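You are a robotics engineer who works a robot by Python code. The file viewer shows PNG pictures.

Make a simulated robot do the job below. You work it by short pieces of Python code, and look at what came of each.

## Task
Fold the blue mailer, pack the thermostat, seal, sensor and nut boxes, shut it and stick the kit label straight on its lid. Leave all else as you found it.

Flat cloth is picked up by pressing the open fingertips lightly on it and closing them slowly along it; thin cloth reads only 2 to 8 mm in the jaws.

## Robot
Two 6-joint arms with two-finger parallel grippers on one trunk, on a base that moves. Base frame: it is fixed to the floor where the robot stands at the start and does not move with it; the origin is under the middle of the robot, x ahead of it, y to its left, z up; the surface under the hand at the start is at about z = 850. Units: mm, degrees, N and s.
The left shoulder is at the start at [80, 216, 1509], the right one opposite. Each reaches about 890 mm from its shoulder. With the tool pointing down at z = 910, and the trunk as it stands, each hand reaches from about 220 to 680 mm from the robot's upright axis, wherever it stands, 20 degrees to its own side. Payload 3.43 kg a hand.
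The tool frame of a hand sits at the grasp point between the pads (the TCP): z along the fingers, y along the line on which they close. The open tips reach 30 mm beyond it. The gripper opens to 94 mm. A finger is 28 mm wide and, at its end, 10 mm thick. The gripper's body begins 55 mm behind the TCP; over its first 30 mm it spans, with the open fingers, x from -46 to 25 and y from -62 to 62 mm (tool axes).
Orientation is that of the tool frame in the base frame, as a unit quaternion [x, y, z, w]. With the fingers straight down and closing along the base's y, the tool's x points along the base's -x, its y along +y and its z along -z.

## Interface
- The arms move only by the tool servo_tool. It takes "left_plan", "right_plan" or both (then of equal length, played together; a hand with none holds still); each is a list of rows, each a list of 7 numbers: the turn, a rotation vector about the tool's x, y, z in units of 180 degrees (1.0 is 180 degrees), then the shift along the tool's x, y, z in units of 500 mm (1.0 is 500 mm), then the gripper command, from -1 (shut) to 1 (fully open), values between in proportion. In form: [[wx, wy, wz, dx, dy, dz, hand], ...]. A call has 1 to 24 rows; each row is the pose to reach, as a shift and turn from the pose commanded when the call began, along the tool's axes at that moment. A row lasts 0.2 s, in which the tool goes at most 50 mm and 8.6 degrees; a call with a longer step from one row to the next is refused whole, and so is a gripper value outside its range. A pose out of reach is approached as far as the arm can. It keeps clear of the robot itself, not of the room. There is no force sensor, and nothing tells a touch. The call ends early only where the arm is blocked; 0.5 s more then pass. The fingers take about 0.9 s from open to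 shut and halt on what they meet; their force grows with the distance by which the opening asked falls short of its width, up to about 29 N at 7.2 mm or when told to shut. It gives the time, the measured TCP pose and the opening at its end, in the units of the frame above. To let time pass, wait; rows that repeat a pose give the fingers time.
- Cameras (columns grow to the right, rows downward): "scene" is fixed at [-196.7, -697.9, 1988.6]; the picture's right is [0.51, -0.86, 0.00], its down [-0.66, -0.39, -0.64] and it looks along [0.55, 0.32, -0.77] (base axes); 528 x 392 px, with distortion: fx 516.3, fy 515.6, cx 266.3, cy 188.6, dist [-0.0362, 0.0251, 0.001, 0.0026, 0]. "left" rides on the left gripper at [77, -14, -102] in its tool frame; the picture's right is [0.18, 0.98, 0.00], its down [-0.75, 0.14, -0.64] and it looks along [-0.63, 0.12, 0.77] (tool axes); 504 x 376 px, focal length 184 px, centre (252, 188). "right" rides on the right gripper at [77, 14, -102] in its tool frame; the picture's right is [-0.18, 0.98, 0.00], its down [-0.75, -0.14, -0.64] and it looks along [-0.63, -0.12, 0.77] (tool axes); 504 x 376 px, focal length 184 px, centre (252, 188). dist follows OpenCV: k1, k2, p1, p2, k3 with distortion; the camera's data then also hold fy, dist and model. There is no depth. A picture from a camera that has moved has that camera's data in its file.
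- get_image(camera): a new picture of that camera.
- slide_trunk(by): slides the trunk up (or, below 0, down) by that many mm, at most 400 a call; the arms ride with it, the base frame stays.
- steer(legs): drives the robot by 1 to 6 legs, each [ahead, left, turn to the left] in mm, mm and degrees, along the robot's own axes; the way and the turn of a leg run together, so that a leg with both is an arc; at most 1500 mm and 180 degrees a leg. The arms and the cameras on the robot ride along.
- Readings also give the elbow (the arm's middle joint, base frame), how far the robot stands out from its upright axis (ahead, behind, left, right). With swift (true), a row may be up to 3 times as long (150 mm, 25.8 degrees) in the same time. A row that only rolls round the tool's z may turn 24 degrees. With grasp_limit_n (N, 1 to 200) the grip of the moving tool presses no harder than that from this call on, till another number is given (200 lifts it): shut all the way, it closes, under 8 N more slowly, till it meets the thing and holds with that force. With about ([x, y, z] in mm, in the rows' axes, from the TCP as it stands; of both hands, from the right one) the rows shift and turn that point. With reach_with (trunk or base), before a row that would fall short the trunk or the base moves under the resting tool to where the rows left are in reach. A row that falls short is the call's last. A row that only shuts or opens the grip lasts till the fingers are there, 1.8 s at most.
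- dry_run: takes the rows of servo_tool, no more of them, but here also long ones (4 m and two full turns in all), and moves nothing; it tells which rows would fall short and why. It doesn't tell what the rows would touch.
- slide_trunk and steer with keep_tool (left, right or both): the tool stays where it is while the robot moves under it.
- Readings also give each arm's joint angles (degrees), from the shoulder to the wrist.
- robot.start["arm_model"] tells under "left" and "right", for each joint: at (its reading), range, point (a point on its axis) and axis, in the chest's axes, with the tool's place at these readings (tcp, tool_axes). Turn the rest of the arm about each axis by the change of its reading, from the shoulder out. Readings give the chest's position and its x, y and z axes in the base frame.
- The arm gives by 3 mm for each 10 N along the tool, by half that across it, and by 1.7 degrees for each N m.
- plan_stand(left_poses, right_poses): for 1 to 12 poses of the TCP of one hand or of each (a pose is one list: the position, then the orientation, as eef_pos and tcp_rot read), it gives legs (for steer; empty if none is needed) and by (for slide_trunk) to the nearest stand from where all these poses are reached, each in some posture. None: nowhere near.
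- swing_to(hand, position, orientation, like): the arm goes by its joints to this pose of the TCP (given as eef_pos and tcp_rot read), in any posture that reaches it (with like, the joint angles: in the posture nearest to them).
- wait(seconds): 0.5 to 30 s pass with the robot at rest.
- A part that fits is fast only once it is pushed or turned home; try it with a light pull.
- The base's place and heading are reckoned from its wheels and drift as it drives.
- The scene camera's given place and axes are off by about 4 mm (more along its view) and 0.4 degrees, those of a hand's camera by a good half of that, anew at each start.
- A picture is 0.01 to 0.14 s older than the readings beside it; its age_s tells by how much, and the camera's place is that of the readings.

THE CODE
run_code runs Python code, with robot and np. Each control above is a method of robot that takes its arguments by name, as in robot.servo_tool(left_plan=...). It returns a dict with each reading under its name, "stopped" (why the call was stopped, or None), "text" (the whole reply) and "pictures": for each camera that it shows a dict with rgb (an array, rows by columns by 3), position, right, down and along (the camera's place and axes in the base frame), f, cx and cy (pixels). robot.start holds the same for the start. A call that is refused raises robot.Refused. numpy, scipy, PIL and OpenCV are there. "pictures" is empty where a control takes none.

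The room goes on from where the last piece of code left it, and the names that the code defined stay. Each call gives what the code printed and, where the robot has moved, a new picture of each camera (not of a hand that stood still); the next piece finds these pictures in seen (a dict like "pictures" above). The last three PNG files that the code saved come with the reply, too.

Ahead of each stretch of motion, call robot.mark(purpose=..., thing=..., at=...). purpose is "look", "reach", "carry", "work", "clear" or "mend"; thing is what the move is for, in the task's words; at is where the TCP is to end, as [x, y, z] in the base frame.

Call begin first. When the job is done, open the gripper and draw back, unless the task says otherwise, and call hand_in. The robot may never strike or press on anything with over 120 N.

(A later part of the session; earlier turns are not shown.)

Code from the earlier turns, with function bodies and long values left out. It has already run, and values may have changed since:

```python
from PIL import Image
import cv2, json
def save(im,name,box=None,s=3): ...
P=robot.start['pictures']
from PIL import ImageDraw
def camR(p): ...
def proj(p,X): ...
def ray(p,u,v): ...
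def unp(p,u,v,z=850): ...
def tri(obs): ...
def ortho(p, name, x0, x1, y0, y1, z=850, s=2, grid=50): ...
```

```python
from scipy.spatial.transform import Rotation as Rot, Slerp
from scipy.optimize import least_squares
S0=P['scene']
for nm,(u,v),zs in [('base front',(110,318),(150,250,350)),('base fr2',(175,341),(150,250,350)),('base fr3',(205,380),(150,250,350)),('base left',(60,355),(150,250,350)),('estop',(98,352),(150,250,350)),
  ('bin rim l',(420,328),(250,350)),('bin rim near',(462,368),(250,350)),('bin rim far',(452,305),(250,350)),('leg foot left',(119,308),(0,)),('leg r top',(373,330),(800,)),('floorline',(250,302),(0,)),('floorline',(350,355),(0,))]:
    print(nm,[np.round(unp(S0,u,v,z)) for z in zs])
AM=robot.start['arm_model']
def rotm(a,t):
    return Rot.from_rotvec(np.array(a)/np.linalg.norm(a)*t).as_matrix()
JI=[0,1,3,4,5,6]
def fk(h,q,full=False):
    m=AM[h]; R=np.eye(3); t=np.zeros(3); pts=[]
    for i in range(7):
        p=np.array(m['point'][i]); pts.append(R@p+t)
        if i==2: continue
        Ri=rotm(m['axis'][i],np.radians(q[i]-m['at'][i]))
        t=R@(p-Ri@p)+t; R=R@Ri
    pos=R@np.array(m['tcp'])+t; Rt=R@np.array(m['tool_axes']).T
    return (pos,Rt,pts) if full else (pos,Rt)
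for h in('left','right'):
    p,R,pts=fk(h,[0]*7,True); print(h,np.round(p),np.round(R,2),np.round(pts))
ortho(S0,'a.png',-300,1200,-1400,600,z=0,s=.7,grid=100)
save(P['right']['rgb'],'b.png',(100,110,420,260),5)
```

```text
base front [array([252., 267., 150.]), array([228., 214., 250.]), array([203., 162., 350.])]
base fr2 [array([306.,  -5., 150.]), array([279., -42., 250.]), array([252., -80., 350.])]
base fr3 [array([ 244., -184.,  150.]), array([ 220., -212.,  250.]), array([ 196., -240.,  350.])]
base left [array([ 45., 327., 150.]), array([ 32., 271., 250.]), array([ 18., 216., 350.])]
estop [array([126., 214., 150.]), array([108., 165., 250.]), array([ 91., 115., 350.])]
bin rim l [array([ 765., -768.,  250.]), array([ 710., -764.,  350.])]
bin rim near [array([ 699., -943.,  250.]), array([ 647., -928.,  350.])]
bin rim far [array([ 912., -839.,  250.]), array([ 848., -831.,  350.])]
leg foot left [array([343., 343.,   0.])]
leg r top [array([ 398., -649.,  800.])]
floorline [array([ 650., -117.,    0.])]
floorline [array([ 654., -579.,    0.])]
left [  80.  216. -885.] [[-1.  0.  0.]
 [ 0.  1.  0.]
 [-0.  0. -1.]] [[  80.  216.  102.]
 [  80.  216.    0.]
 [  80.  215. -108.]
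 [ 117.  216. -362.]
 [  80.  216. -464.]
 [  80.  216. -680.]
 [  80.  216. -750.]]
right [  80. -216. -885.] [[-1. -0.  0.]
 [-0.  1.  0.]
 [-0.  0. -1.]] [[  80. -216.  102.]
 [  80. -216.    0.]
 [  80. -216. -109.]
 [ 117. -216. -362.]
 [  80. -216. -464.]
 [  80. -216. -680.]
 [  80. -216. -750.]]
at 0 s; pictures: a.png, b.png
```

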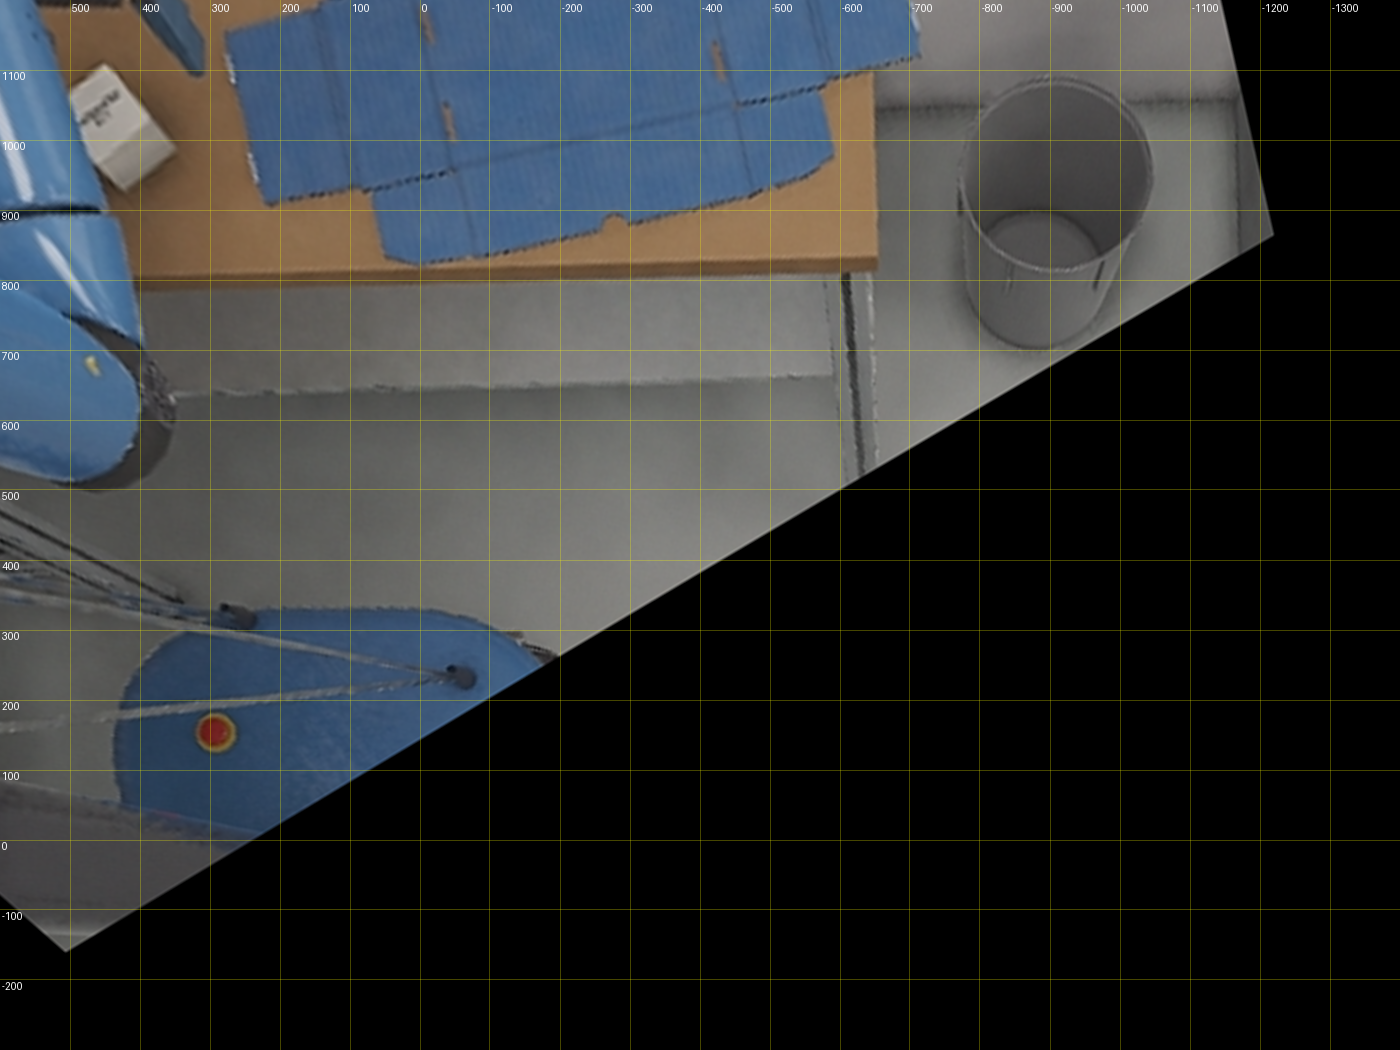

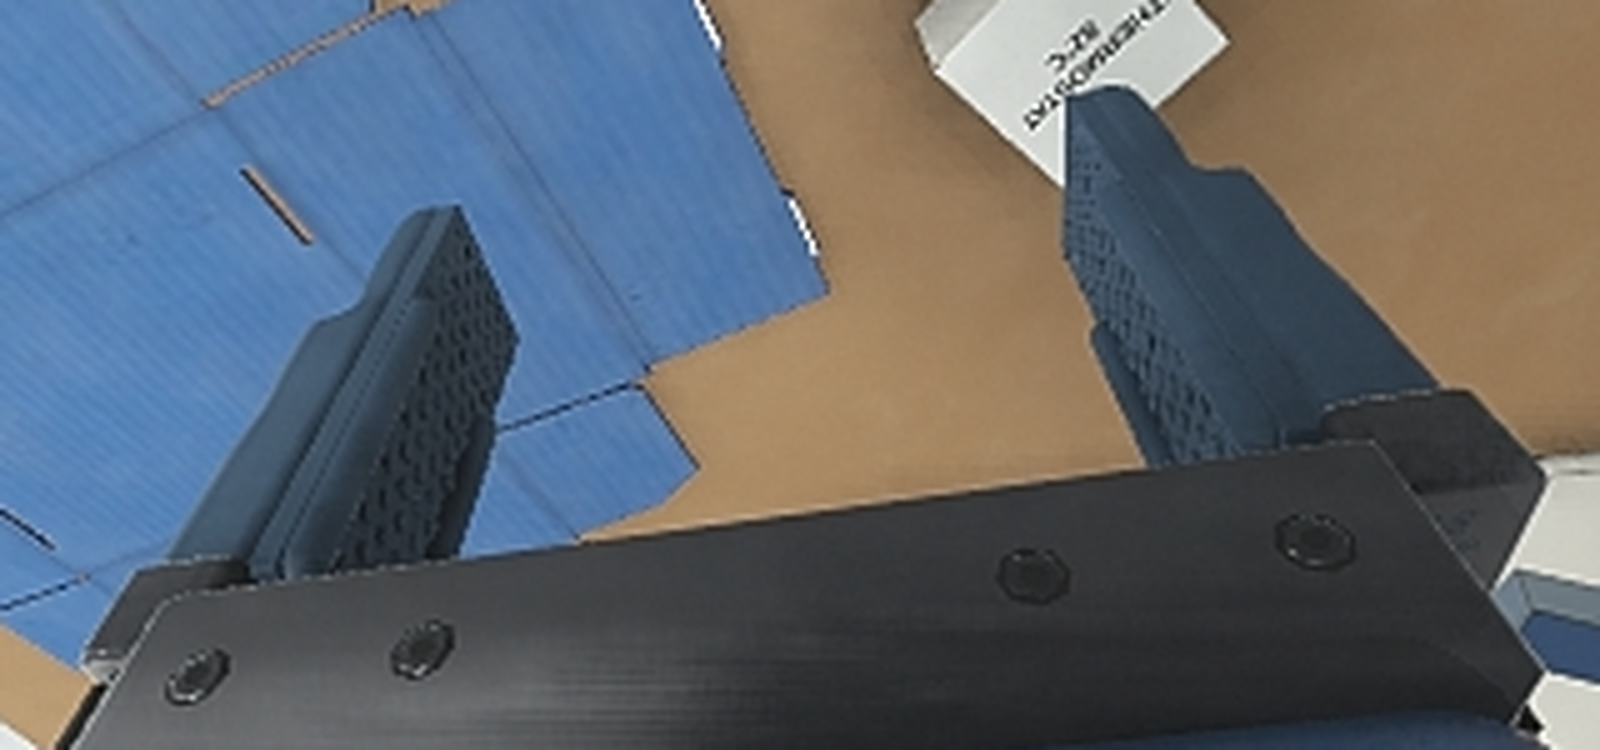

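```python
def toolpose(r,h): return np.array(r[h+'_eef_pos'],float), Rot.from_quat(r[h+'_tcp_rot']).as_matrix()
def planeview(p,name,O,A,B,a0,a1,b0,b1,s=4,grid=10):
    # picture right = A, up = B
    aa=a0+np.arange(int((a1-a0)*s))/s; bb=b1-np.arange(int((b1-b0)*s))/s
    BB,AA=np.meshgrid(bb,aa,indexing='ij')
    X=np.array(O)+AA[...,None]*np.array(A)+BB[...,None]*np.array(B)
    uv=proj(p,X).astype(np.float32)
    im=cv2.remap(p['rgb'],uv[...,0],uv[...,1],cv2.INTER_CUBIC)
    a=Image.fromarray(im); d=ImageDraw.Draw(a,'RGBA')
    if grid:
        for x in range(int(np.ceil(a0/grid)*grid),int(a1),grid):
            d.line([((x-a0)*s,0),((x-a0)*s,a.height)],fill=(255,255,0,60)); d.text(((x-a0)*s+2,2),str(x),fill=(255,255,255))
        for y in range(int(np.ceil(b0/grid)*grid),int(b1),grid):
            d.line([(0,(b1-y)*s),(a.width,(b1-y)*s)],fill=(255,255,0,60)); d.text((2,(b1-y)*s),str(y),fill=(255,255,255))
    if name: a.save(name)
    return a
p0,R0=toolpose(robot.start,'right')
planeview(P['right'],'a.png',p0+R0[:,0]*14,R0[:,1],R0[:,2],-90,90,-70,50,s=8)
planeview(P['right'],'b.png',p0-R0[:,1]*47,R0[:,0],R0[:,2],-40,40,-70,50,s=8)
# box frame guess
class BF:
    def __init__(s,x,y,a,z=850.): s.x,s.y,s.a,s.z=x,y,a,z
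    @property
    def R(s): return rotm([0,0,1],np.radians(s.a))
    def w(s,p): return np.array([s.x,s.y,s.z])+np.asarray(p,float)@s.R.T
    def b(s,p): return (np.asarray(p,float)-np.array([s.x,s.y,s.z]))@s.R
B=BF(547.5,-432,13.0)
def boxview(p,name,B,z=3,r=(-300,300,-180,410),s=2.5,grid=20):
    # right = -y of box, up = +x of box
    return planeview(p,name,B.w([0,0,z]),-B.R[:,1],B.R[:,0],*r,s=s,grid=grid)
boxview(P['right'],'c.png',B,r=(-300,300,-180,200),s=3)
```

```text
at 0 s; pictures: a.png, b.png, c.png
```

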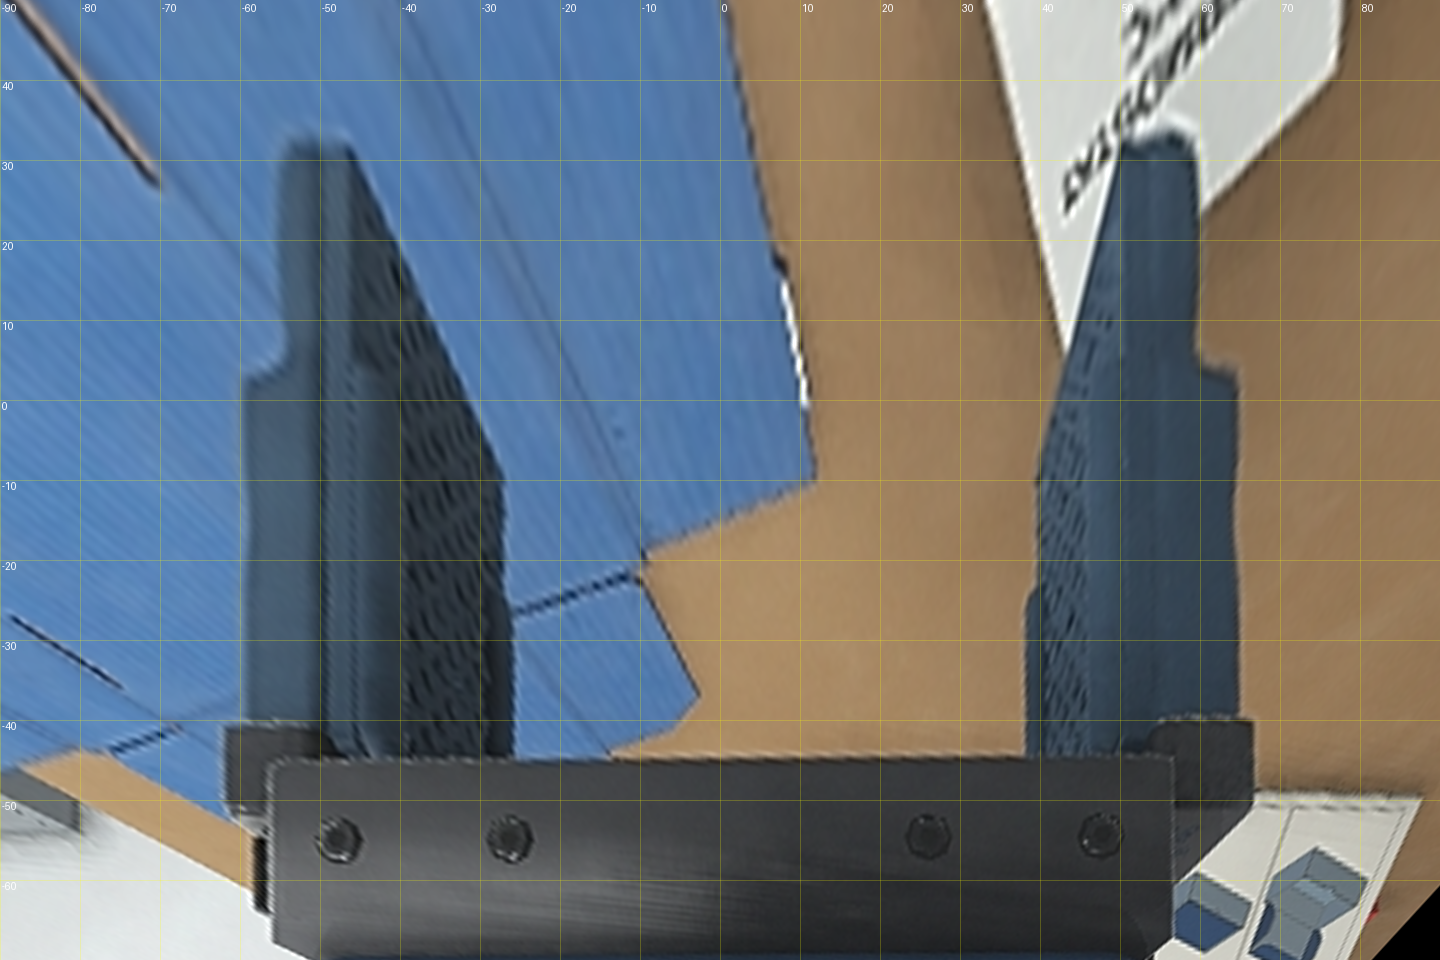

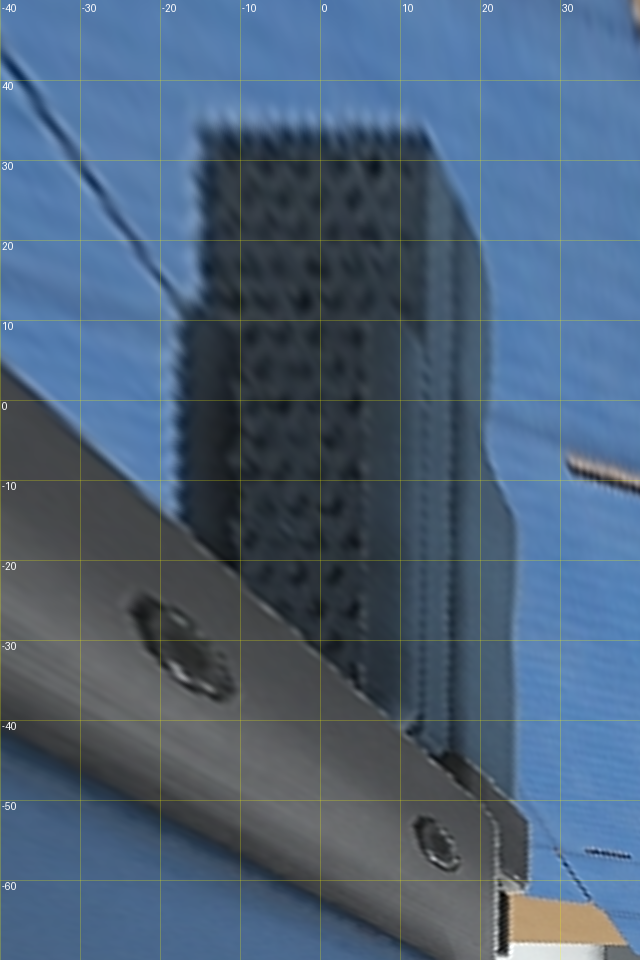

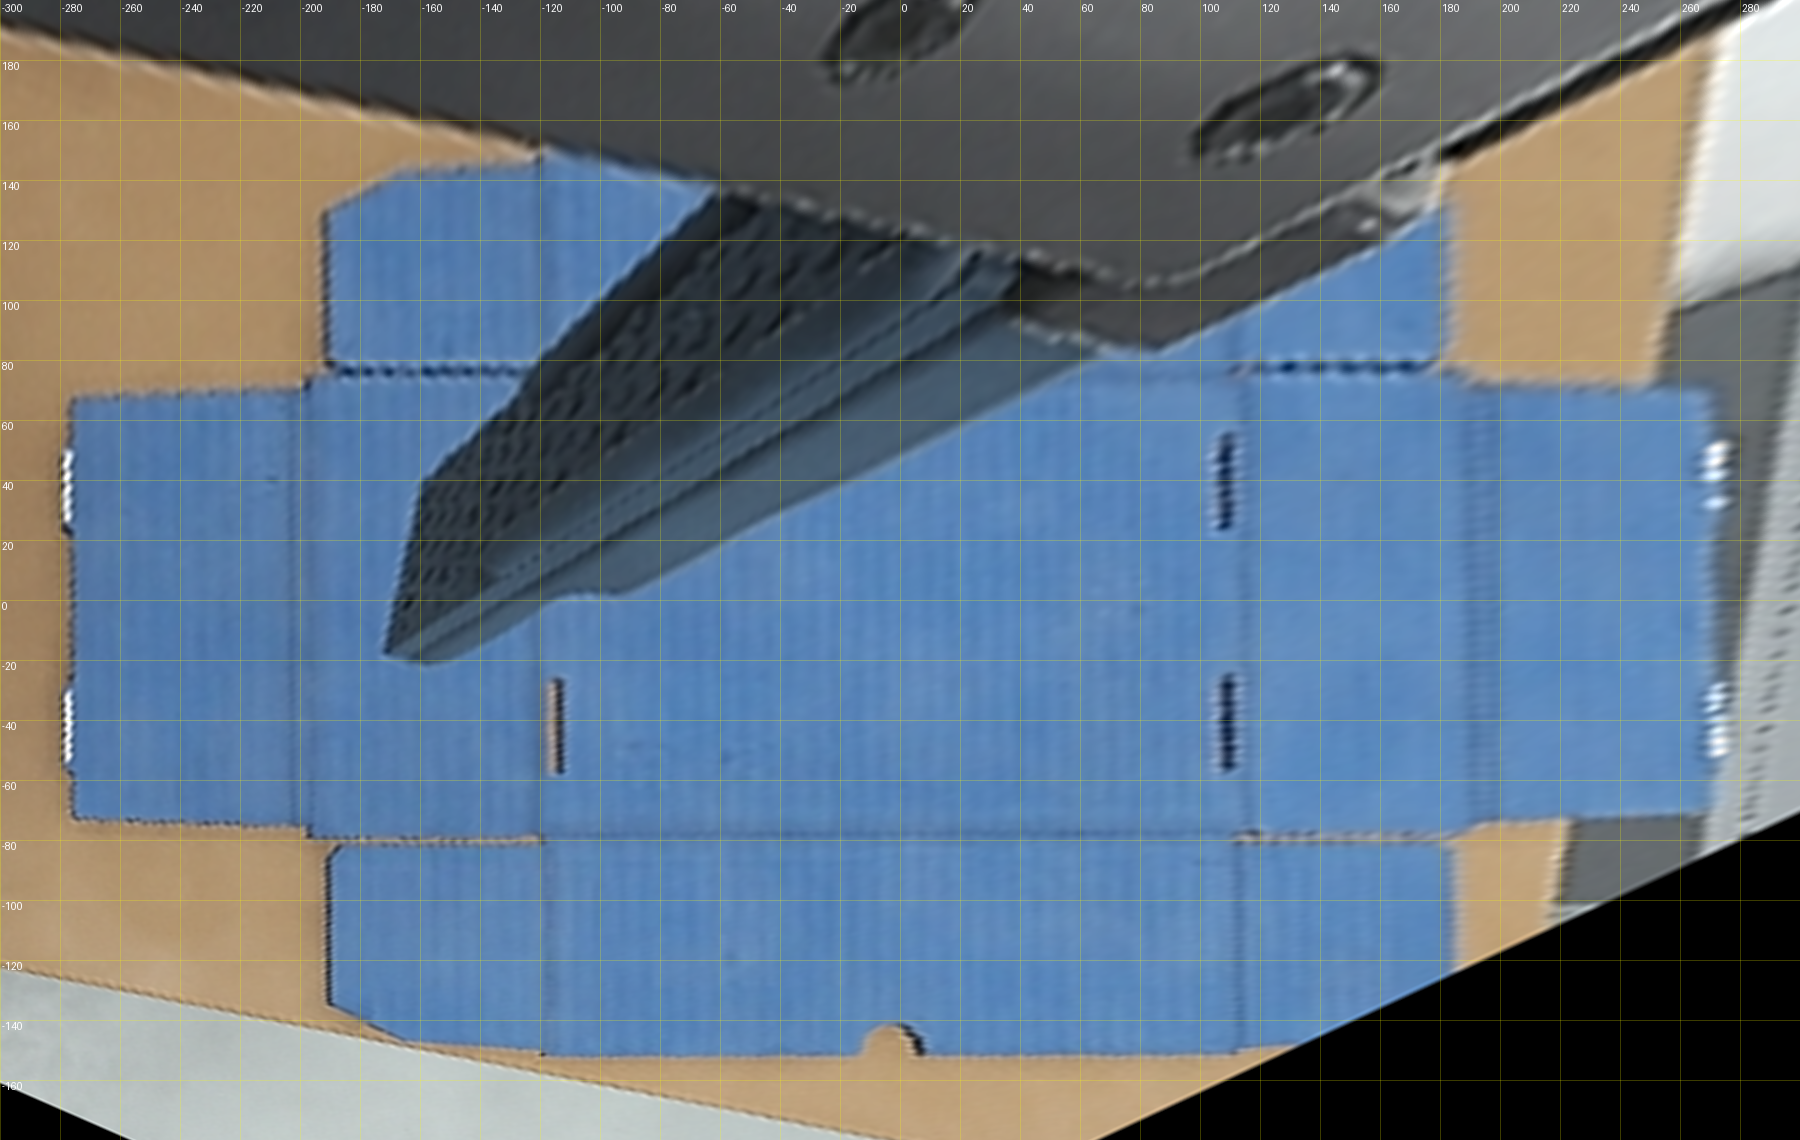

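```python
lib = r'''
import numpy as np, cv2
from scipy.spatial.transform import Rotation as Rot, Slerp
from PIL import Image, ImageDraw
def Rx(a): return Rot.from_euler('x',a,degrees=True).as_matrix()
def Ry(a): return Rot.from_euler('y',a,degrees=True).as_matrix()
def Rz(a): return Rot.from_euler('z',a,degrees=True).as_matrix()
DOWN=np.diag([-1.,1,-1])
RNG=np.array([[-107,107],[-66,124],[2,147],[-164,164],[-115,115],[-172,172]],float)
def ik(h,pos,R,chest,head=0,flip=False):
    s=1 if h=='left' else -1
    C=Rz(head); p=C.T@(np.array(pos,float)-np.array(chest,float)); Rt=C.T@R
    W=p-205*Rt[:,2]-np.array([79.7,s*215.7,0])
    a1=np.degrees(np.arctan2(W[1],W[0])); r=np.hypot(W[0],W[1])
    L1=np.hypot(37,362); L2=np.hypot(37,318); o1=np.degrees(np.arctan2(37,362)); o2=np.degrees(np.arctan2(-37,318))
    d=np.hypot(r,W[2]); c=(d*d-L1*L1-L2*L2)/(2*L1*L2)
    e=np.degrees(np.arccos(np.clip(c,-1,1)))
    j4=e+o1-o2
    b=np.degrees(np.arctan2(r,-W[2]))-np.degrees(np.arctan2(L2*np.sin(np.radians(e)),L1+L2*np.cos(np.radians(e))))
    j2=b-o1
    Rf=Rz(a1)@Ry(-(j2+j4)); M=Rf.T@Rt@DOWN.T
    import warnings
    with warnings.catch_warnings():
        warnings.simplefilter('ignore'); A,Bb,Cc=Rot.from_matrix(M).as_euler('ZYZ',degrees=True)
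    if flip: A,Bb,Cc=A+180,-Bb,Cc+180
    w=lambda x:(x+180)%360-180
    q=np.array([s*a1,j2,j4,w(s*A),-Bb,w(s*Cc)])
    marg=min(np.min(q-RNG[:,0]),np.min(RNG[:,1]-q))
    elbow=np.array(chest)+C@(np.array([79.7,s*215.7,0])+Rz(a1)@Ry(-j2)@np.array([37,0,-362.]))
    return q,d,marg,elbow
def ori(zdir,xhint):
    z=np.array(zdir,float); z/=np.linalg.norm(z); x=np.array(xhint,float); x=x-z*(x@z); x/=np.linalg.norm(x)
    return np.array([x,np.cross(z,x),z]).T
def tilt(az,t,roll=0):
    # fingers lean by t from straight down toward azimuth az; camera at azimuth 180+roll before leaning
    ax=np.array([np.sin(np.radians(az)),-np.cos(np.radians(az)),0])
    return Rot.from_rotvec(ax*np.radians(t)).as_matrix()@Rz(roll)@DOWN
'''
open('lib1.py','w').write(lib); exec(lib)
for h in('left','right'):
    p,R=toolpose(robot.start,h); print(ik(h,p,R,robot.start['chest position'],0))
print(tilt(0,30)[:,2],tilt(90,30)[:,2])
def show(h,tip,R,Bx,chest,head=0,nm=''):
    Rw=Bx.R@R; p=Bx.w(tip)-30*Rw[:,2]
    q,d,m,el=ik(h,p,Rw,chest,head)
    print(f'{nm:14s}{h:5s}',np.round(q),'d',round(d),'marg',round(m),'elbow',np.round(el))
BC=BF(490,-552,0)
for chest in ([20,-500,1320],[40,-480,1340],[0,-450,1320]):
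    print(chest)
    show('left',[-45,20,0],tilt(0,25),B,chest,nm='pin0')
    show('left',[-45,20,0],tilt(0,25),BC,chest,nm='pin1')
    show('left',[15,50,0],tilt(0,0),BC,chest,nm='pin2')
    show('right',[185,-115,-20],ori([.26,.95,-.17],[-1,0,0]),BC,chest,nm='rod0')
    show('right',[90,-95,110],ori([0,1,-.1],[-1,0,0]),BC,chest,nm='rod90')
    show('right',[30,-95,100],ori([0,1,-.1],[-1,0,0]),BC,chest,nm='rod120')
    show('right',[-140,-50,-20],tilt(20,45,20),BC,chest,nm='front0')
    show('right',[-55,-50,50],tilt(20,35,20),BC,chest,nm='front120')
    show('right',[0,-300,0],tilt(90,30),BC,chest,nm='side0')
    show('right',[0,-100,130],tilt(90,0),BC,chest,nm='side90')
    show('right',[0,-115,10],tilt(90,0),BC,chest,nm='squeeze')
```

```text
(array([ 4.16862167e+01,  2.91238991e+01,  8.51167840e+01,  9.38243853e-02,
       -1.14316949e+02, -4.17622298e+01]), np.float64(551.7325359620706), np.float64(0.6830510274668882), array([ 236.41294356,  354.26799183, 1211.47581042]))
(array([ -10.09171994,    2.63413607,  110.42616272,    0.        ,
       -113.06029878,   10.09171994]), np.float64(450.18508415983763), np.float64(1.939701217320902), array([ 133.46851909, -206.4083627 , 1149.78295325]))
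[ 0.5        0.        -0.8660254] [ 3.06161700e-17  5.00000000e-01 -8.66025404e-01]
[20, -500, 1320]
pin0          left  [-28.   0. 115. -16. -96.  36.] d 428 marg 19 elbow [ 135. -303.  958.]
pin1          left  [-45.   1. 114. -18. -97.  40.] d 433 marg 18 elbow [ 132. -317.  959.]
pin2          left  [ -28.   19.   95.    0. -114.   28.] d 517 marg 1 elbow [ 236. -357.  990.]
rod0          right [ 19.  45.  12.  80. -88. -36.] d 705 marg 10 elbow [ 365. -806. 1088.]
rod90         right [  19.   25.   67.   85. -109.    0.] d 609 marg 6 elbow [ 278. -777. 1009.]
rod120        right [  21.   15.   80.   86. -112.    3.] d 569 marg 3 elbow [ 222. -764.  981.]
front0        right [-31. -41. 133. -11. -48.  15.] d 342 marg 14 elbow [ -79. -824. 1022.]
front120      right [-18. -18. 138.   1. -85.  -2.] d 316 marg 9 elbow [  30. -738.  964.]
side0         right [  33.   19.   89.   30. -122.  -20.] d 536 marg -7 elbow [ 227. -799.  989.]
side90        right [  -9.   21.  119.    0. -140.    9.] d 409 marg -25 elbow [ 261. -689.  995.]
squeeze       right [  -7.   10.  110.    0. -120.    7.] d 453 marg -5 elbow [ 198. -703.  970.]
[40, -480, 1340]
pin0          left  [-33.  -2. 114. -18. -94.  42.] d 435 marg 21 elbow [ 143. -279.  977.]
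pin1          left  [-50.   1. 111. -19. -95.  45.] d 447 marg 20 elbow [ 146. -296.  978.]
pin2          left  [ -32.   17.   94.    0. -111.   32.] d 520 marg 4 elbow [ 241. -339. 1005.]
rod0          right [ 22.  43.  12.  78. -89. -38.] d 709 marg 10 elbow [ 373. -796. 1099.]
rod90         right [  22.   24.   66.   84. -112.   -3.] d 611 marg 3 elbow [ 285. -762. 1023.]
rod120        right [  25.   14.   79.   85. -115.   -0.] d 574 marg 0 elbow [ 230. -747.  997.]
front0        right [-26. -45. 131.  -7. -41.  10.] d 354 marg 16 elbow [ -87. -799. 1059.]
front120      right [-14. -23. 138.   3. -80.  -5.] d 315 marg 9 elbow [  13. -723.  993.]
side0         right [  36.   17.   88.   28. -121.  -25.] d 542 marg -6 elbow [ 235. -781. 1006.]
side90        right [  -7.   16.  123.    0. -138.    7.] d 393 marg -23 elbow [ 253. -680. 1002.]
squeeze       right [  -4.    5.  112.    0. -117.    4.] d 445 marg -2 elbow [ 191. -690.  983.]
[0, -450, 1320]
pin0          left  [-33.   7. 107. -18. -96.  41.] d 463 marg 19 elbow [ 147. -278.  965.]
pin1          left  [-48.   9. 105. -18. -96.  43.] d 475 marg 19 elbow [ 142. -304.  968.]
pin2          left  [ -32.   26.   84.    0. -110.   32.] d 555 marg 5 elbow [ 242. -336. 1010.]
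rod0          right [ 23.  46.  12.  78. -91. -35.] d 734 marg 10 elbow [ 345. -777. 1097.]
rod90         right [  23.   33.   54.   83. -113.   -6.] d 640 marg 2 elbow [ 290. -756. 1037.]
rod120        right [  26.   22.   70.   85. -116.   -0.] d 600 marg -1 elbow [ 233. -741.  999.]
front0        right [ -3. -40. 133.  15. -50. -22.] d 343 marg 14 elbow [-125. -678. 1019.]
front120      right [ -4. -16. 137.   9. -87. -13.] d 323 marg 10 elbow [  17. -671.  962.]
side0         right [  37.   26.   78.   28. -120.  -26.] d 576 marg -5 elbow [ 235. -781. 1012.]
side90        right [  -2.   23.  116.    0. -139.    2.] d 424 marg -24 elbow [ 253. -660. 1000.]
squeeze       right [   0.   12.  106.    0. -119.   -0.] d 468 marg -4 elbow [ 193. -666.  974.]
at 0 s; pictures: none, as the robot has not moved
```

```python
BS=BF(567.5,-423,12.8)
boxview(S0,'a.png',BS,z=2,r=(-300,300,-170,400),s=2.5)
# card plane: bottom edge on table, leaning back
c0=unp(S0,156.5,107.5,852); c1=unp(S0,263.5,158.5,852); print(c0,c1)
A_=(c1-c0)/np.linalg.norm(c1-c0); N_=np.cross([0,0,1],A_)
def onplane(p,u,v,O,n):
    d=ray(p,u,v); o=np.array(p['position']); return o+d*((O-o)@n)/(d@n)
n=A_
t0=onplane(S0,174.5,15.5,c0,A_); t1=onplane(S0,292.5,61,c1,A_); print(t0,t1)
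U_=(t0-c0)+(t1-c1); U_/=np.linalg.norm(U_)
planeview(S0,'b.png',c0,A_,U_,-10,430,-10,330,s=3.5,grid=0)
```

```text
[730.34550197 271.26699378 852.        ] [ 711.83945059 -151.51088919  852.        ]
[ 877.97054499  264.80507432 1116.12632923] [ 859.80668694 -157.98778732 1115.52723484]
at 0 s; pictures: a.png, b.png
```

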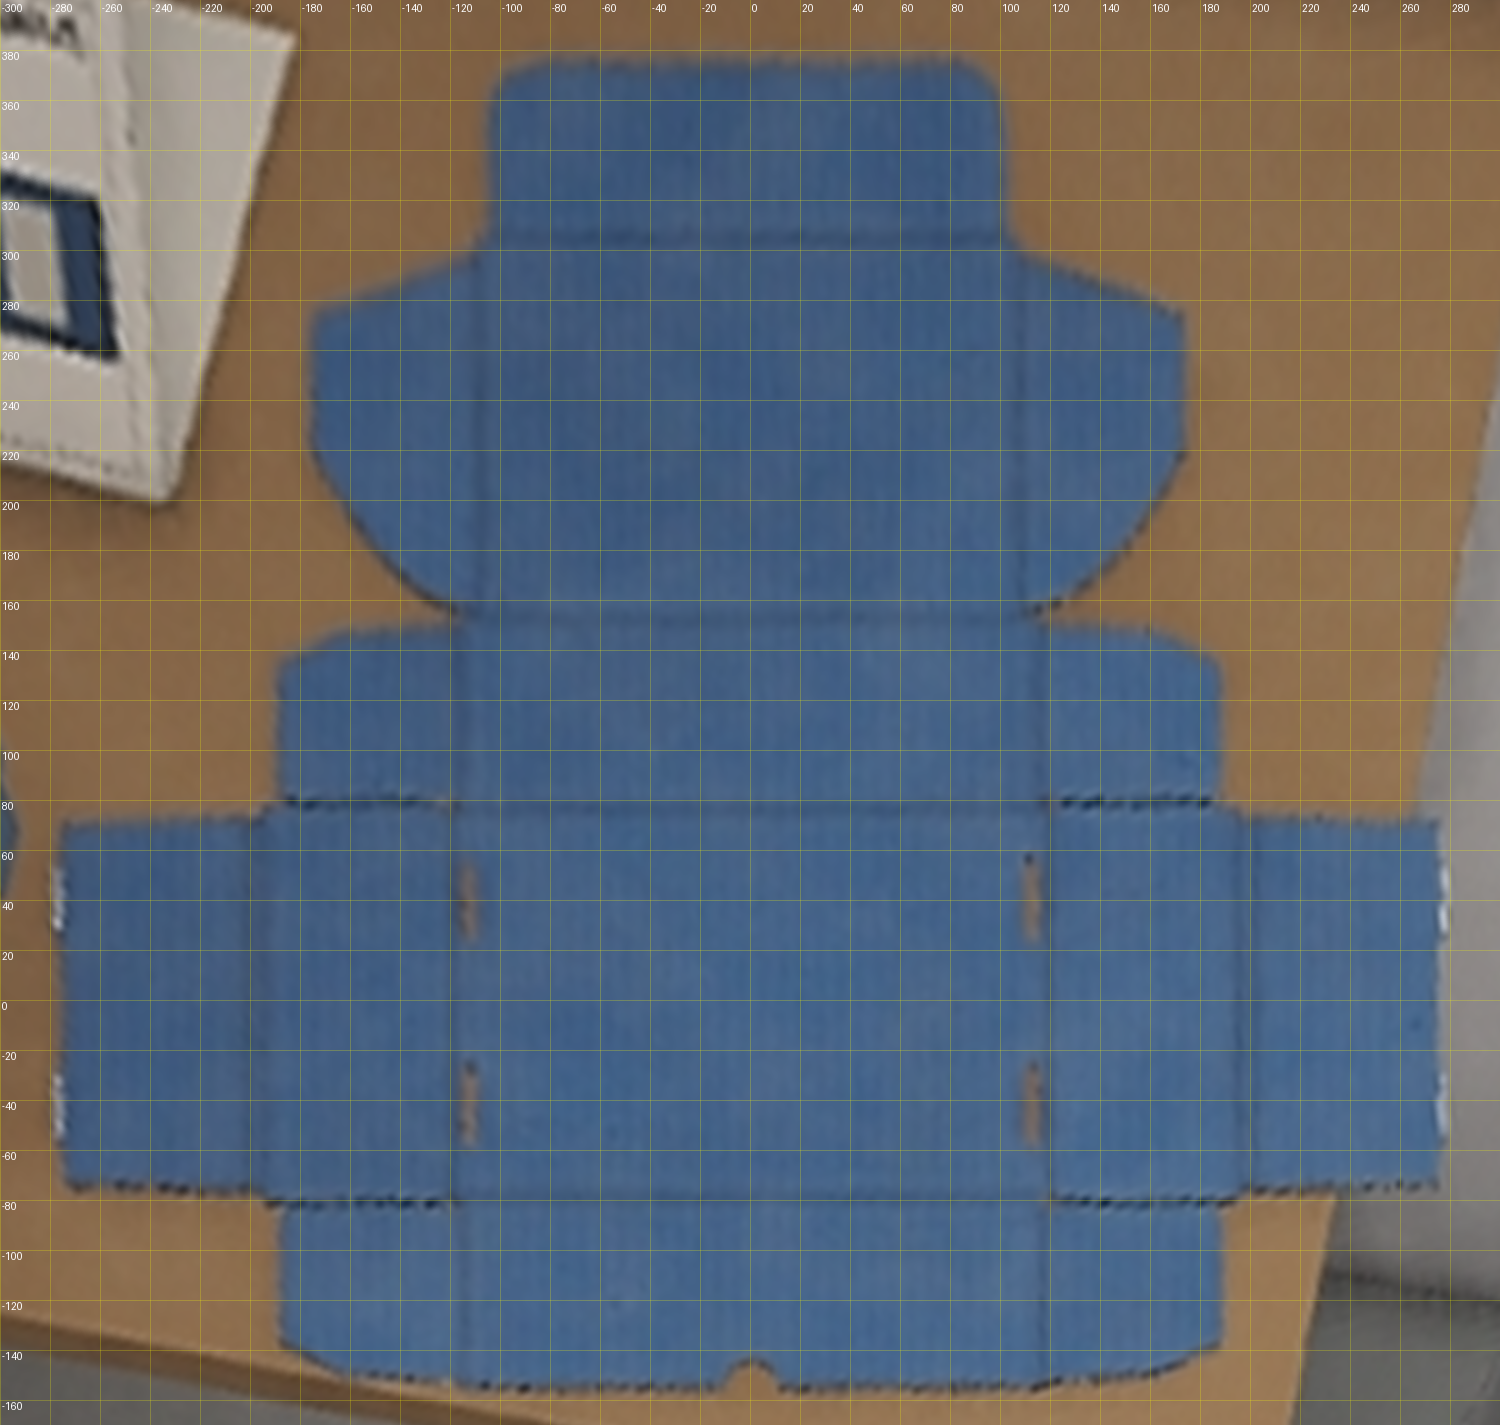

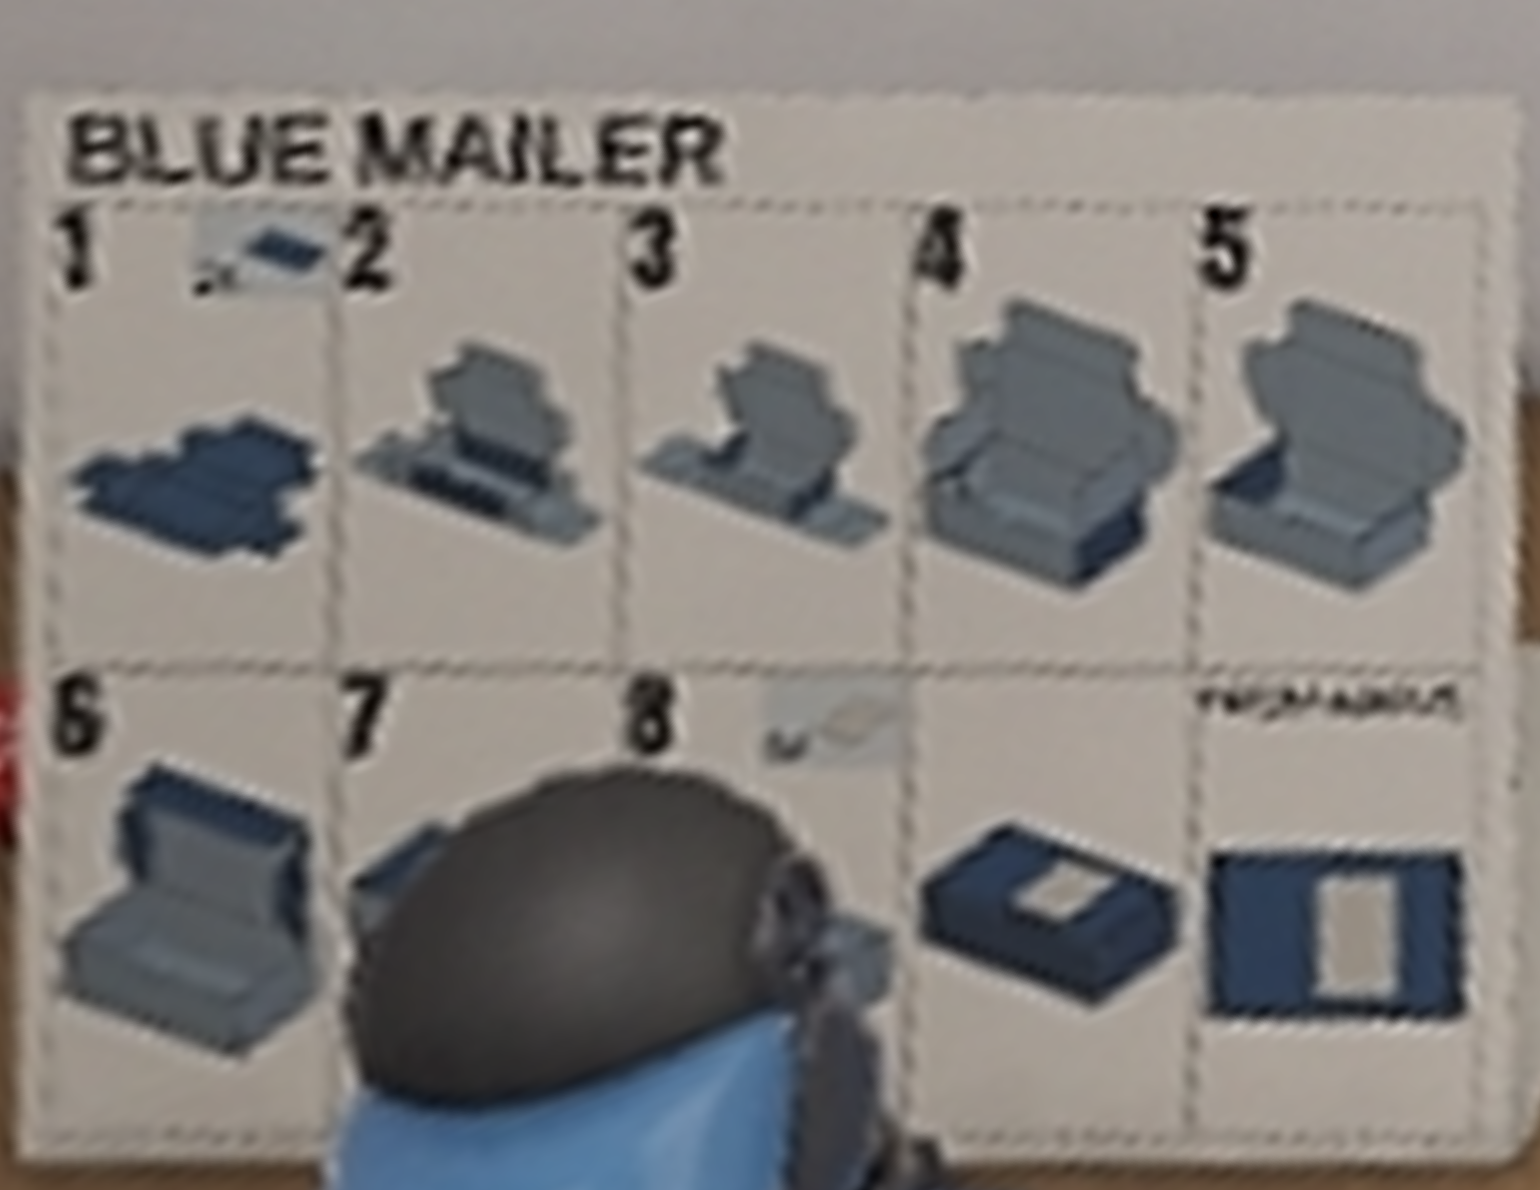

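```python
lib2 = r'''
def T4(R=np.eye(3),t=(0,0,0)):
    M=np.eye(4); M[:3,:3]=R; M[:3,3]=t; return M
def hinge(par,pt,out,ang):
    # child frame: x = away from crease, y = along crease, z = inside normal
    o=np.array(out,float); R=np.array([o,np.cross([0,0,1],o),[0,0,1]]).T
    return par@T4(R,pt)@T4(Ry(-ang))
DEF=dict(f=0,b=0,lid=0,tuck=0,dl=0,dr=0,efl=0,efr=0,ebl=0,ebr=0,sl=0,sr=0,tl=0,tr=0,il=0,ir=0)
HX,HY,HW=77.,118.5,75.
def panels(Bx,**kw):
    a=dict(DEF); a.update(kw); out={}
    base=T4(Bx.R,Bx.w([0,0,1.2]))
    def add(n,M,poly): 
        p=np.array([[x,y,0,1] for x,y in poly]); out[n]=((M@p.T).T[:,:3],M,np.array(poly,float))
    add('base',base,[(-HX,-HY),(HX,-HY),(HX,HY),(-HX,HY)])
    for i,(sx,sy) in enumerate([(1,1),(1,-1),(-1,1),(-1,-1)]):
        add('slot%d'%i,base,[(sx*25,sy*109.3),(sx*56,sy*109.3),(sx*56,sy*113.7),(sx*25,sy*113.7)])
    F=hinge(base,(-HX,0,0),(-1,0,0),a['f']); add('f',F,[(0,-116),(74.5,-116),(74.5,-10),(66,-5),(66,5),(74.5,10),(74.5,116),(0,116)])
    K=hinge(base,(HX,0,0),(1,0,0),a['b']); add('b',K,[(0,-116),(75,-116),(75,116),(0,116)])
    ear=[(0,3),(67,3),(71.5,7),(71.5,57),(48,69),(0,72.5)]
    for n,Wl,s in(('efl',F,-1),('efr',F,1),('ebl',K,1),('ebr',K,-1)):
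        E=hinge(Wl,(0,s*116,0),(0,s,0),a[n]); add(n,E,[(e,-s*q) for e,q in ear])
    L=hinge(K,(75,0,0),(1,0,0),a['lid']); add('lid',L,[(0,-108.5),(146,-108.5),(152,-103),(152,103),(146,108.5),(0,108.5)])
    Tk=hinge(L,(152,0,0),(1,0,0),a['tuck']); add('tuck',Tk,[(0,-103),(52,-103),(64,-97),(69,-85),(69,85),(64,97),(52,103),(0,103)])
    dust=[(0,2),(16,8),(31,19),(45,35),(56,52),(65,70),(65,122),(0,145)]
    for n,s in(('dl',1),('dr',-1)):
        E=hinge(L,(0,s*108.5,0),(0,s,0),a[n]); add(n,E,[(e,-s*q) for e,q in dust])
    for c,s in(('l',1),('r',-1)):
        O=hinge(base,(0,s*HY,0),(0,s,0),a['s'+c]); add('s'+c,O,[(0,-77),(75,-77),(75,77),(0,77)])
        St=hinge(O,(75,0,0),(1,0,0),a['t'+c]); add('t'+c,St,[(0,-73.5),(6,-73.5),(6,73.5),(0,73.5)])
        I=hinge(St,(6,0,0),(1,0,0),a['i'+c]); add('i'+c,I,[(0,-73.5),(73,-70.5),(73,-54),(76.5,-52),(76.5,-29),(73,-27),(73,27),(76.5,29),(76.5,52),(73,54),(73,70.5),(0,73.5)])
    return out
def overlay(p,name,pan,s=3,rot=False,box=None,pts=None,col=(255,255,0,200)):
    a=Image.fromarray(p['rgb']); a=a.resize((a.width*s,a.height*s),Image.BICUBIC); d=ImageDraw.Draw(a,'RGBA')
    for n,v in (pan or {}).items():
        X=v[0]; X=np.vstack([X,X[:1]])
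        for i in range(len(X)-1):
            uv=proj(p,np.linspace(X[i],X[i+1],8))
            for k in range(7):
                if abs(uv[k:k+2]).max()<3000: d.line([tuple((uv[k]+.5)*s),tuple((uv[k+1]+.5)*s)],fill=col)
    if pts is not None:
        for u,v in (proj(p,np.array(pts,float))+.5)*s: d.ellipse([u-3,v-3,u+3,v+3],outline=(255,0,0,255))
    if box: a=a.crop([int(b*s) for b in box])
    if rot: a=a.rotate(180)
    if name: a.save(name)
    return a
def gboxes(w):
    h=w/2
    return {'f+':([-14,h,4],[14,h+10,30]),'f-':([-14,-h-10,4],[14,-h,30]),'g+':([-14,h,-55],[14,h+15.5,4]),'g-':([-14,-h-15.5,-55],[14,-h,4]),
     'body':([-46,-62,-85],[25,62,-55]),'body2':([-50,-64,-135],[40,64,-85]),'cam':([30,-38,-135],[100,38,-85]),'wrist':([-48,-48,-255],[48,48,-135])}
def boxpts(lo,hi,st=7):
    g=[np.linspace(l,u,max(2,int(np.ceil((u-l)/st))+1)) for l,u in zip(lo,hi)]
    X=np.stack(np.meshgrid(*g,indexing='ij'),-1).reshape(-1,3)
    return X[((X==np.array(lo))|(X==np.array(hi))).any(1)]
def boxdist(X,lo,hi):
    q=np.maximum(np.array(lo)-X,X-np.array(hi)); return np.linalg.norm(np.maximum(q,0),axis=1)+np.minimum(q.max(1),0)
from matplotlib.path import Path as MPath
'''
try:
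    import matplotlib; print('mpl ok')
except Exception as e:
    print('no mpl'); lib2=lib2.replace('from matplotlib.path import Path as MPath\n','')
lib2+=r'''
_pc={}
def panelpts(n,v,st=4):
    X,M,poly=v
    if n not in _pc:
        lo=poly.min(0); hi=poly.max(0); c=poly.astype(np.float32)
        G=[(x,y) for x in np.arange(lo[0],hi[0],st) for y in np.arange(lo[1],hi[1],st) if cv2.pointPolygonTest(c,(float(x),float(y)),False)>=0]
        pp=np.vstack([poly,poly[:1]])
        for i in range(len(poly)): G+=list(map(tuple,np.linspace(pp[i],pp[i+1],int(np.linalg.norm(pp[i+1]-pp[i])/2)+2)))
        _pc[n]=np.array([[x,y,0,1] for x,y in G])
    return (_pc[n]@M.T)[:,:3]
def clear(pose,pan,lim=10):
    pos,R,w=pose; res={}
    for n,v in pan.items():
        if n.startswith('slot'): continue
        X=(panelpts(n,v)-pos)@R
        for g,(lo,hi) in gboxes(w).items():
            d=boxdist(X,lo,hi).min()-1.2
            if d<lim: res[g+'/'+n]=round(float(d),1)
    return res
def handhand(a,b):
    best=(1e9,'')
    for g,(lo,hi) in gboxes(a[2]).items():
        X=((boxpts(lo,hi,12)@a[1].T+a[0])-b[0])@b[1]
        for g2,(l2,h2) in gboxes(b[2]).items():
            d=boxdist(X,l2,h2).min()
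            if d<best[0]: best=(round(float(d),1),g+'/'+g2)
    return best
# ---------- motion
CMD={}; LAST={}; SHOTS=[]
def sync(r,hands=('left','right')):
    for h in hands:
        p,R=toolpose(r,h); w=CMD[h][2] if h in CMD else 94.
        CMD[h]=(p,R,w)
def note(r):
    LAST.update({k:v for k,v in r.items() if k!='pictures'})
def TP(Bx,tip,R,w,off=(0,0,30)):
    Rw=Bx.R@R; return (Bx.w(tip)-Rw@np.array(off,float),Rw,float(w))
W0=BF(0,0,0,0)
def seglen(a,b,v,om):
    return max(np.linalg.norm(b[0]-a[0])/v,np.degrees(Rot.from_matrix(a[1].T@b[1]).magnitude())/om,abs(a[2]-b[2])/30,1e-6)
def lerp(a,b,t):
    rv=Rot.from_matrix(a[1].T@b[1]).as_rotvec()
    return (a[0]+(b[0]-a[0])*t,a[1]@Rot.from_rotvec(rv*t).as_matrix(),a[2]+(b[2]-a[2])*t)
def path(start,wps,v=40,om=7.5,n=None,ease=True):
    P_=[start]+list(wps); L=np.array([seglen(P_[i],P_[i+1],v,om) for i in range(len(P_)-1)]); C=np.r_[0,np.cumsum(L)]
    if n is None: n=max(1,int(np.ceil(C[-1]))+(1 if ease and C[-1]>1.5 else 0))
    w=np.ones(n)
    if ease and n>=3: w[0]=.55; w[-1]=.45
    s=np.cumsum(w)/w.sum()*C[-1]; out=[]
    for x in s:
        i=min(np.searchsorted(C,x-1e-9)-1,len(L)-1); i=max(i,0); out.append(lerp(P_[i],P_[i+1],min(1,(x-C[i])/L[i])))
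    out[-1]=P_[-1]
    return out
def torows(c,poses):
    return [list(map(float,np.r_[Rot.from_matrix(c[1].T@R).as_rotvec()/np.pi,c[1].T@(p-c[0])/500,np.clip(w/47-1,-1,1)])) for p,R,w in poses]
def check(h,poses,chest=None,head=None,flip=False):
    chest=LAST['chest position'] if chest is None else chest
    head=LAST['robot x, y, heading'][2] if head is None else head
    r=[ik(h,p,R,chest,head,flip) for p,R,w in poses]
    Q=np.array([x[0] for x in r]); 
    print(h,len(poses),'rows; d max',round(max(x[1] for x in r)),'min margin',round(min(x[2] for x in r),1),'q min',Q.min(0).round(),'max',Q.max(0).round(),'step',np.abs(np.diff(Q,axis=0)).max().round() if len(Q)>1 else 0)
    return Q
def report(r):
    for h in('left','right'):
        p,R=toolpose(r,h); c=CMD[h]
        print(h,'tcp',p,'err',np.round(p-c[0],1),'rot err',np.round(np.degrees(Rot.from_matrix(R@c[1].T).as_rotvec()),1),'w',r[h+'_gripper_width'],'q',np.round(np.delete(r[h+'_joint angles'],2)))
    print('t',r['time'],'chest',r['chest position'],'stopped',r['stopped'])
def play(left=None,right=None,quiet=False,**kw):
    pl={h:list(x) for h,x in(('left',left),('right',right)) if x}
    n=max(len(x) for x in pl.values())
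    for x in pl.values(): x+= [x[-1]]*(n-len(x))
    k=int(np.ceil(n/24)); cuts=[round(i*n/k) for i in range(k+1)]
    for i in range(k):
        a,b=cuts[i],cuts[i+1]
        r=robot.servo_tool(**{h+'_plan':torows(CMD[h],x[a:b]) for h,x in pl.items()},**kw)
        note(r)
        for h,x in pl.items(): CMD[h]=x[b-1]
        if r['stopped']:
            print('STOPPED',r['text']); report(r); return r
    if not quiet: report(r)
    return r
def dry(left=None,right=None):
    r=robot.dry_run(**{h+'_plan':torows(CMD[h],x) for h,x in(('left',left),('right',right)) if x}); print(r['text'])
def shot(*cams):
    out=[]
    for c in cams:
        r=robot.get_image(camera=c); p=dict(r['pictures'][c]); p['cam']=c
        if c!='scene': p['tool']=toolpose(r if c+'_eef_pos' in r else LAST,c)
        SHOTS.append(p); out.append(p)
    return out if len(out)>1 else out[0]
'''
open('lib2.py','w').write(lib2); exec(lib2)
note(robot.start); sync(robot.start)
B=BF(545.8,-429.3,13.0)
overlay(P['right'],'a.png',panels(B))
for c in('left','right'):
    p=dict(P[c]); p['cam']=c; p['tool']=toolpose(robot.start,c); SHOTS.append(p)
# reach study for the stand
BC=BF(472,-555,0)
for chest in ([50,-540,1509],[50,-540,1370]):
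    print(chest)
    show('left',[-45,20,0],tilt(0,25),B,chest,nm='pin0')
    show('left',[-45,20,0],tilt(0,25),BC,chest,nm='pin1')
    show('left',[15,50,0],tilt(0,0),BC,chest,nm='pin2')
    show('right',[175,-112,-20],ori([.26,.93,-.24],[-1,0,0]),BC,chest,nm='rod0')
    show('right',[90,-95,100],ori([0,1,-.2],[-1,0,0]),BC,chest,nm='rod90')
    show('right',[30,-95,100],ori([0,1,-.2],[-1,0,0]),BC,chest,nm='rod120')
    show('right',[-140,-50,-20],tilt(35,45,35),BC,chest,nm='front0')
    show('right',[-55,-50,50],tilt(35,35,35),BC,chest,nm='front120')
    show('right',[0,-265,-20],tilt(90,45),BC,chest,nm='side0')
    show('right',[0,-100,130],tilt(90,0),BC,chest,nm='side90')
    show('right',[0,-115,10],tilt(90,0),BC,chest,nm='squeeze')
```

```text
no mpl
[50, -540, 1509]
pin0          left  [-24.  -8.  90. -17. -62.  42.] d 535 marg 53 elbow [ 117. -319. 1145.]
pin1          left  [-47.  -9.  91. -20. -65.  53.] d 532 marg 50 elbow [ 116. -310. 1146.]
pin2          left  [-27.   8.  76.   0. -84.  27.] d 583 marg 31 elbow [ 208. -364. 1156.]
rod0          right [ 16.  31.  12.  80. -80. -49.] d 782 marg 10 elbow [ 342. -817. 1220.]
rod90         right [ 16.  32.  21.  71. -95. -40.] d 682 marg 19 elbow [ 342. -817. 1220.]
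rod120        right [  19.   14.   51.   72. -101.  -29.] d 646 marg 14 elbow [ 245. -794. 1166.]
front0        right [-40. -34.  94. -13. -15.  16.] d 520 marg 32 elbow [-1.000e+00 -8.650e+02  1.187e+03]
front120      right [-23. -25. 109.   9. -49. -16.] d 458 marg 38 elbow [  19. -802. 1166.]
side0         right [ 34.  18.  44.  36. -91. -43.] d 658 marg 24 elbow [ 253. -839. 1177.]
side90        right [ -16.    1.  108.    0. -109.   16.] d 462 marg 6 elbow [ 172. -743. 1148.]
squeeze       right [-14.  -0.  87.   0. -87.  14.] d 544 marg 28 elbow [ 166. -747. 1147.]
[50, -540, 1370]
pin0          left  [-24.  -9. 116. -15. -86.  35.] d 426 marg 29 elbow [ 112. -316. 1007.]
pin1          left  [-47. -10. 117. -18. -89.  44.] d 422 marg 26 elbow [ 112. -305. 1007.]
pin2          left  [ -27.    8.  101.    0. -109.   27.] d 491 marg 6 elbow [ 208. -364. 1017.]
rod0          right [ 16.  31.  29.  78. -83. -33.] d 677 marg 27 elbow [ 339. -816. 1079.]
rod90         right [  16.   15.   75.   78. -106.   -3.] d 585 marg 9 elbow [ 256. -792. 1031.]
rod120        right [  19.    6.   88.   79. -109.   -0.] d 542 marg 6 elbow [ 199. -779. 1014.]
front0        right [-40. -43. 125.  -6. -36.   8.] d 384 marg 22 elbow [ -41. -898. 1082.]
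front120      right [-23. -25. 134.   7. -74. -12.] d 337 marg 13 elbow [  17. -802. 1027.]
side0         right [  34.    9.   84.   40. -115.  -24.] d 557 marg 0 elbow [ 207. -808. 1018.]
side90        right [ -16.   10.  123.    0. -134.   16.] d 389 marg -19 elbow [ 228. -727. 1021.]
squeeze       right [ -14.    1.  111.    0. -112.   14.] d 447 marg 3 elbow [ 173. -745. 1009.]
at 0 s; pictures: a.png
```

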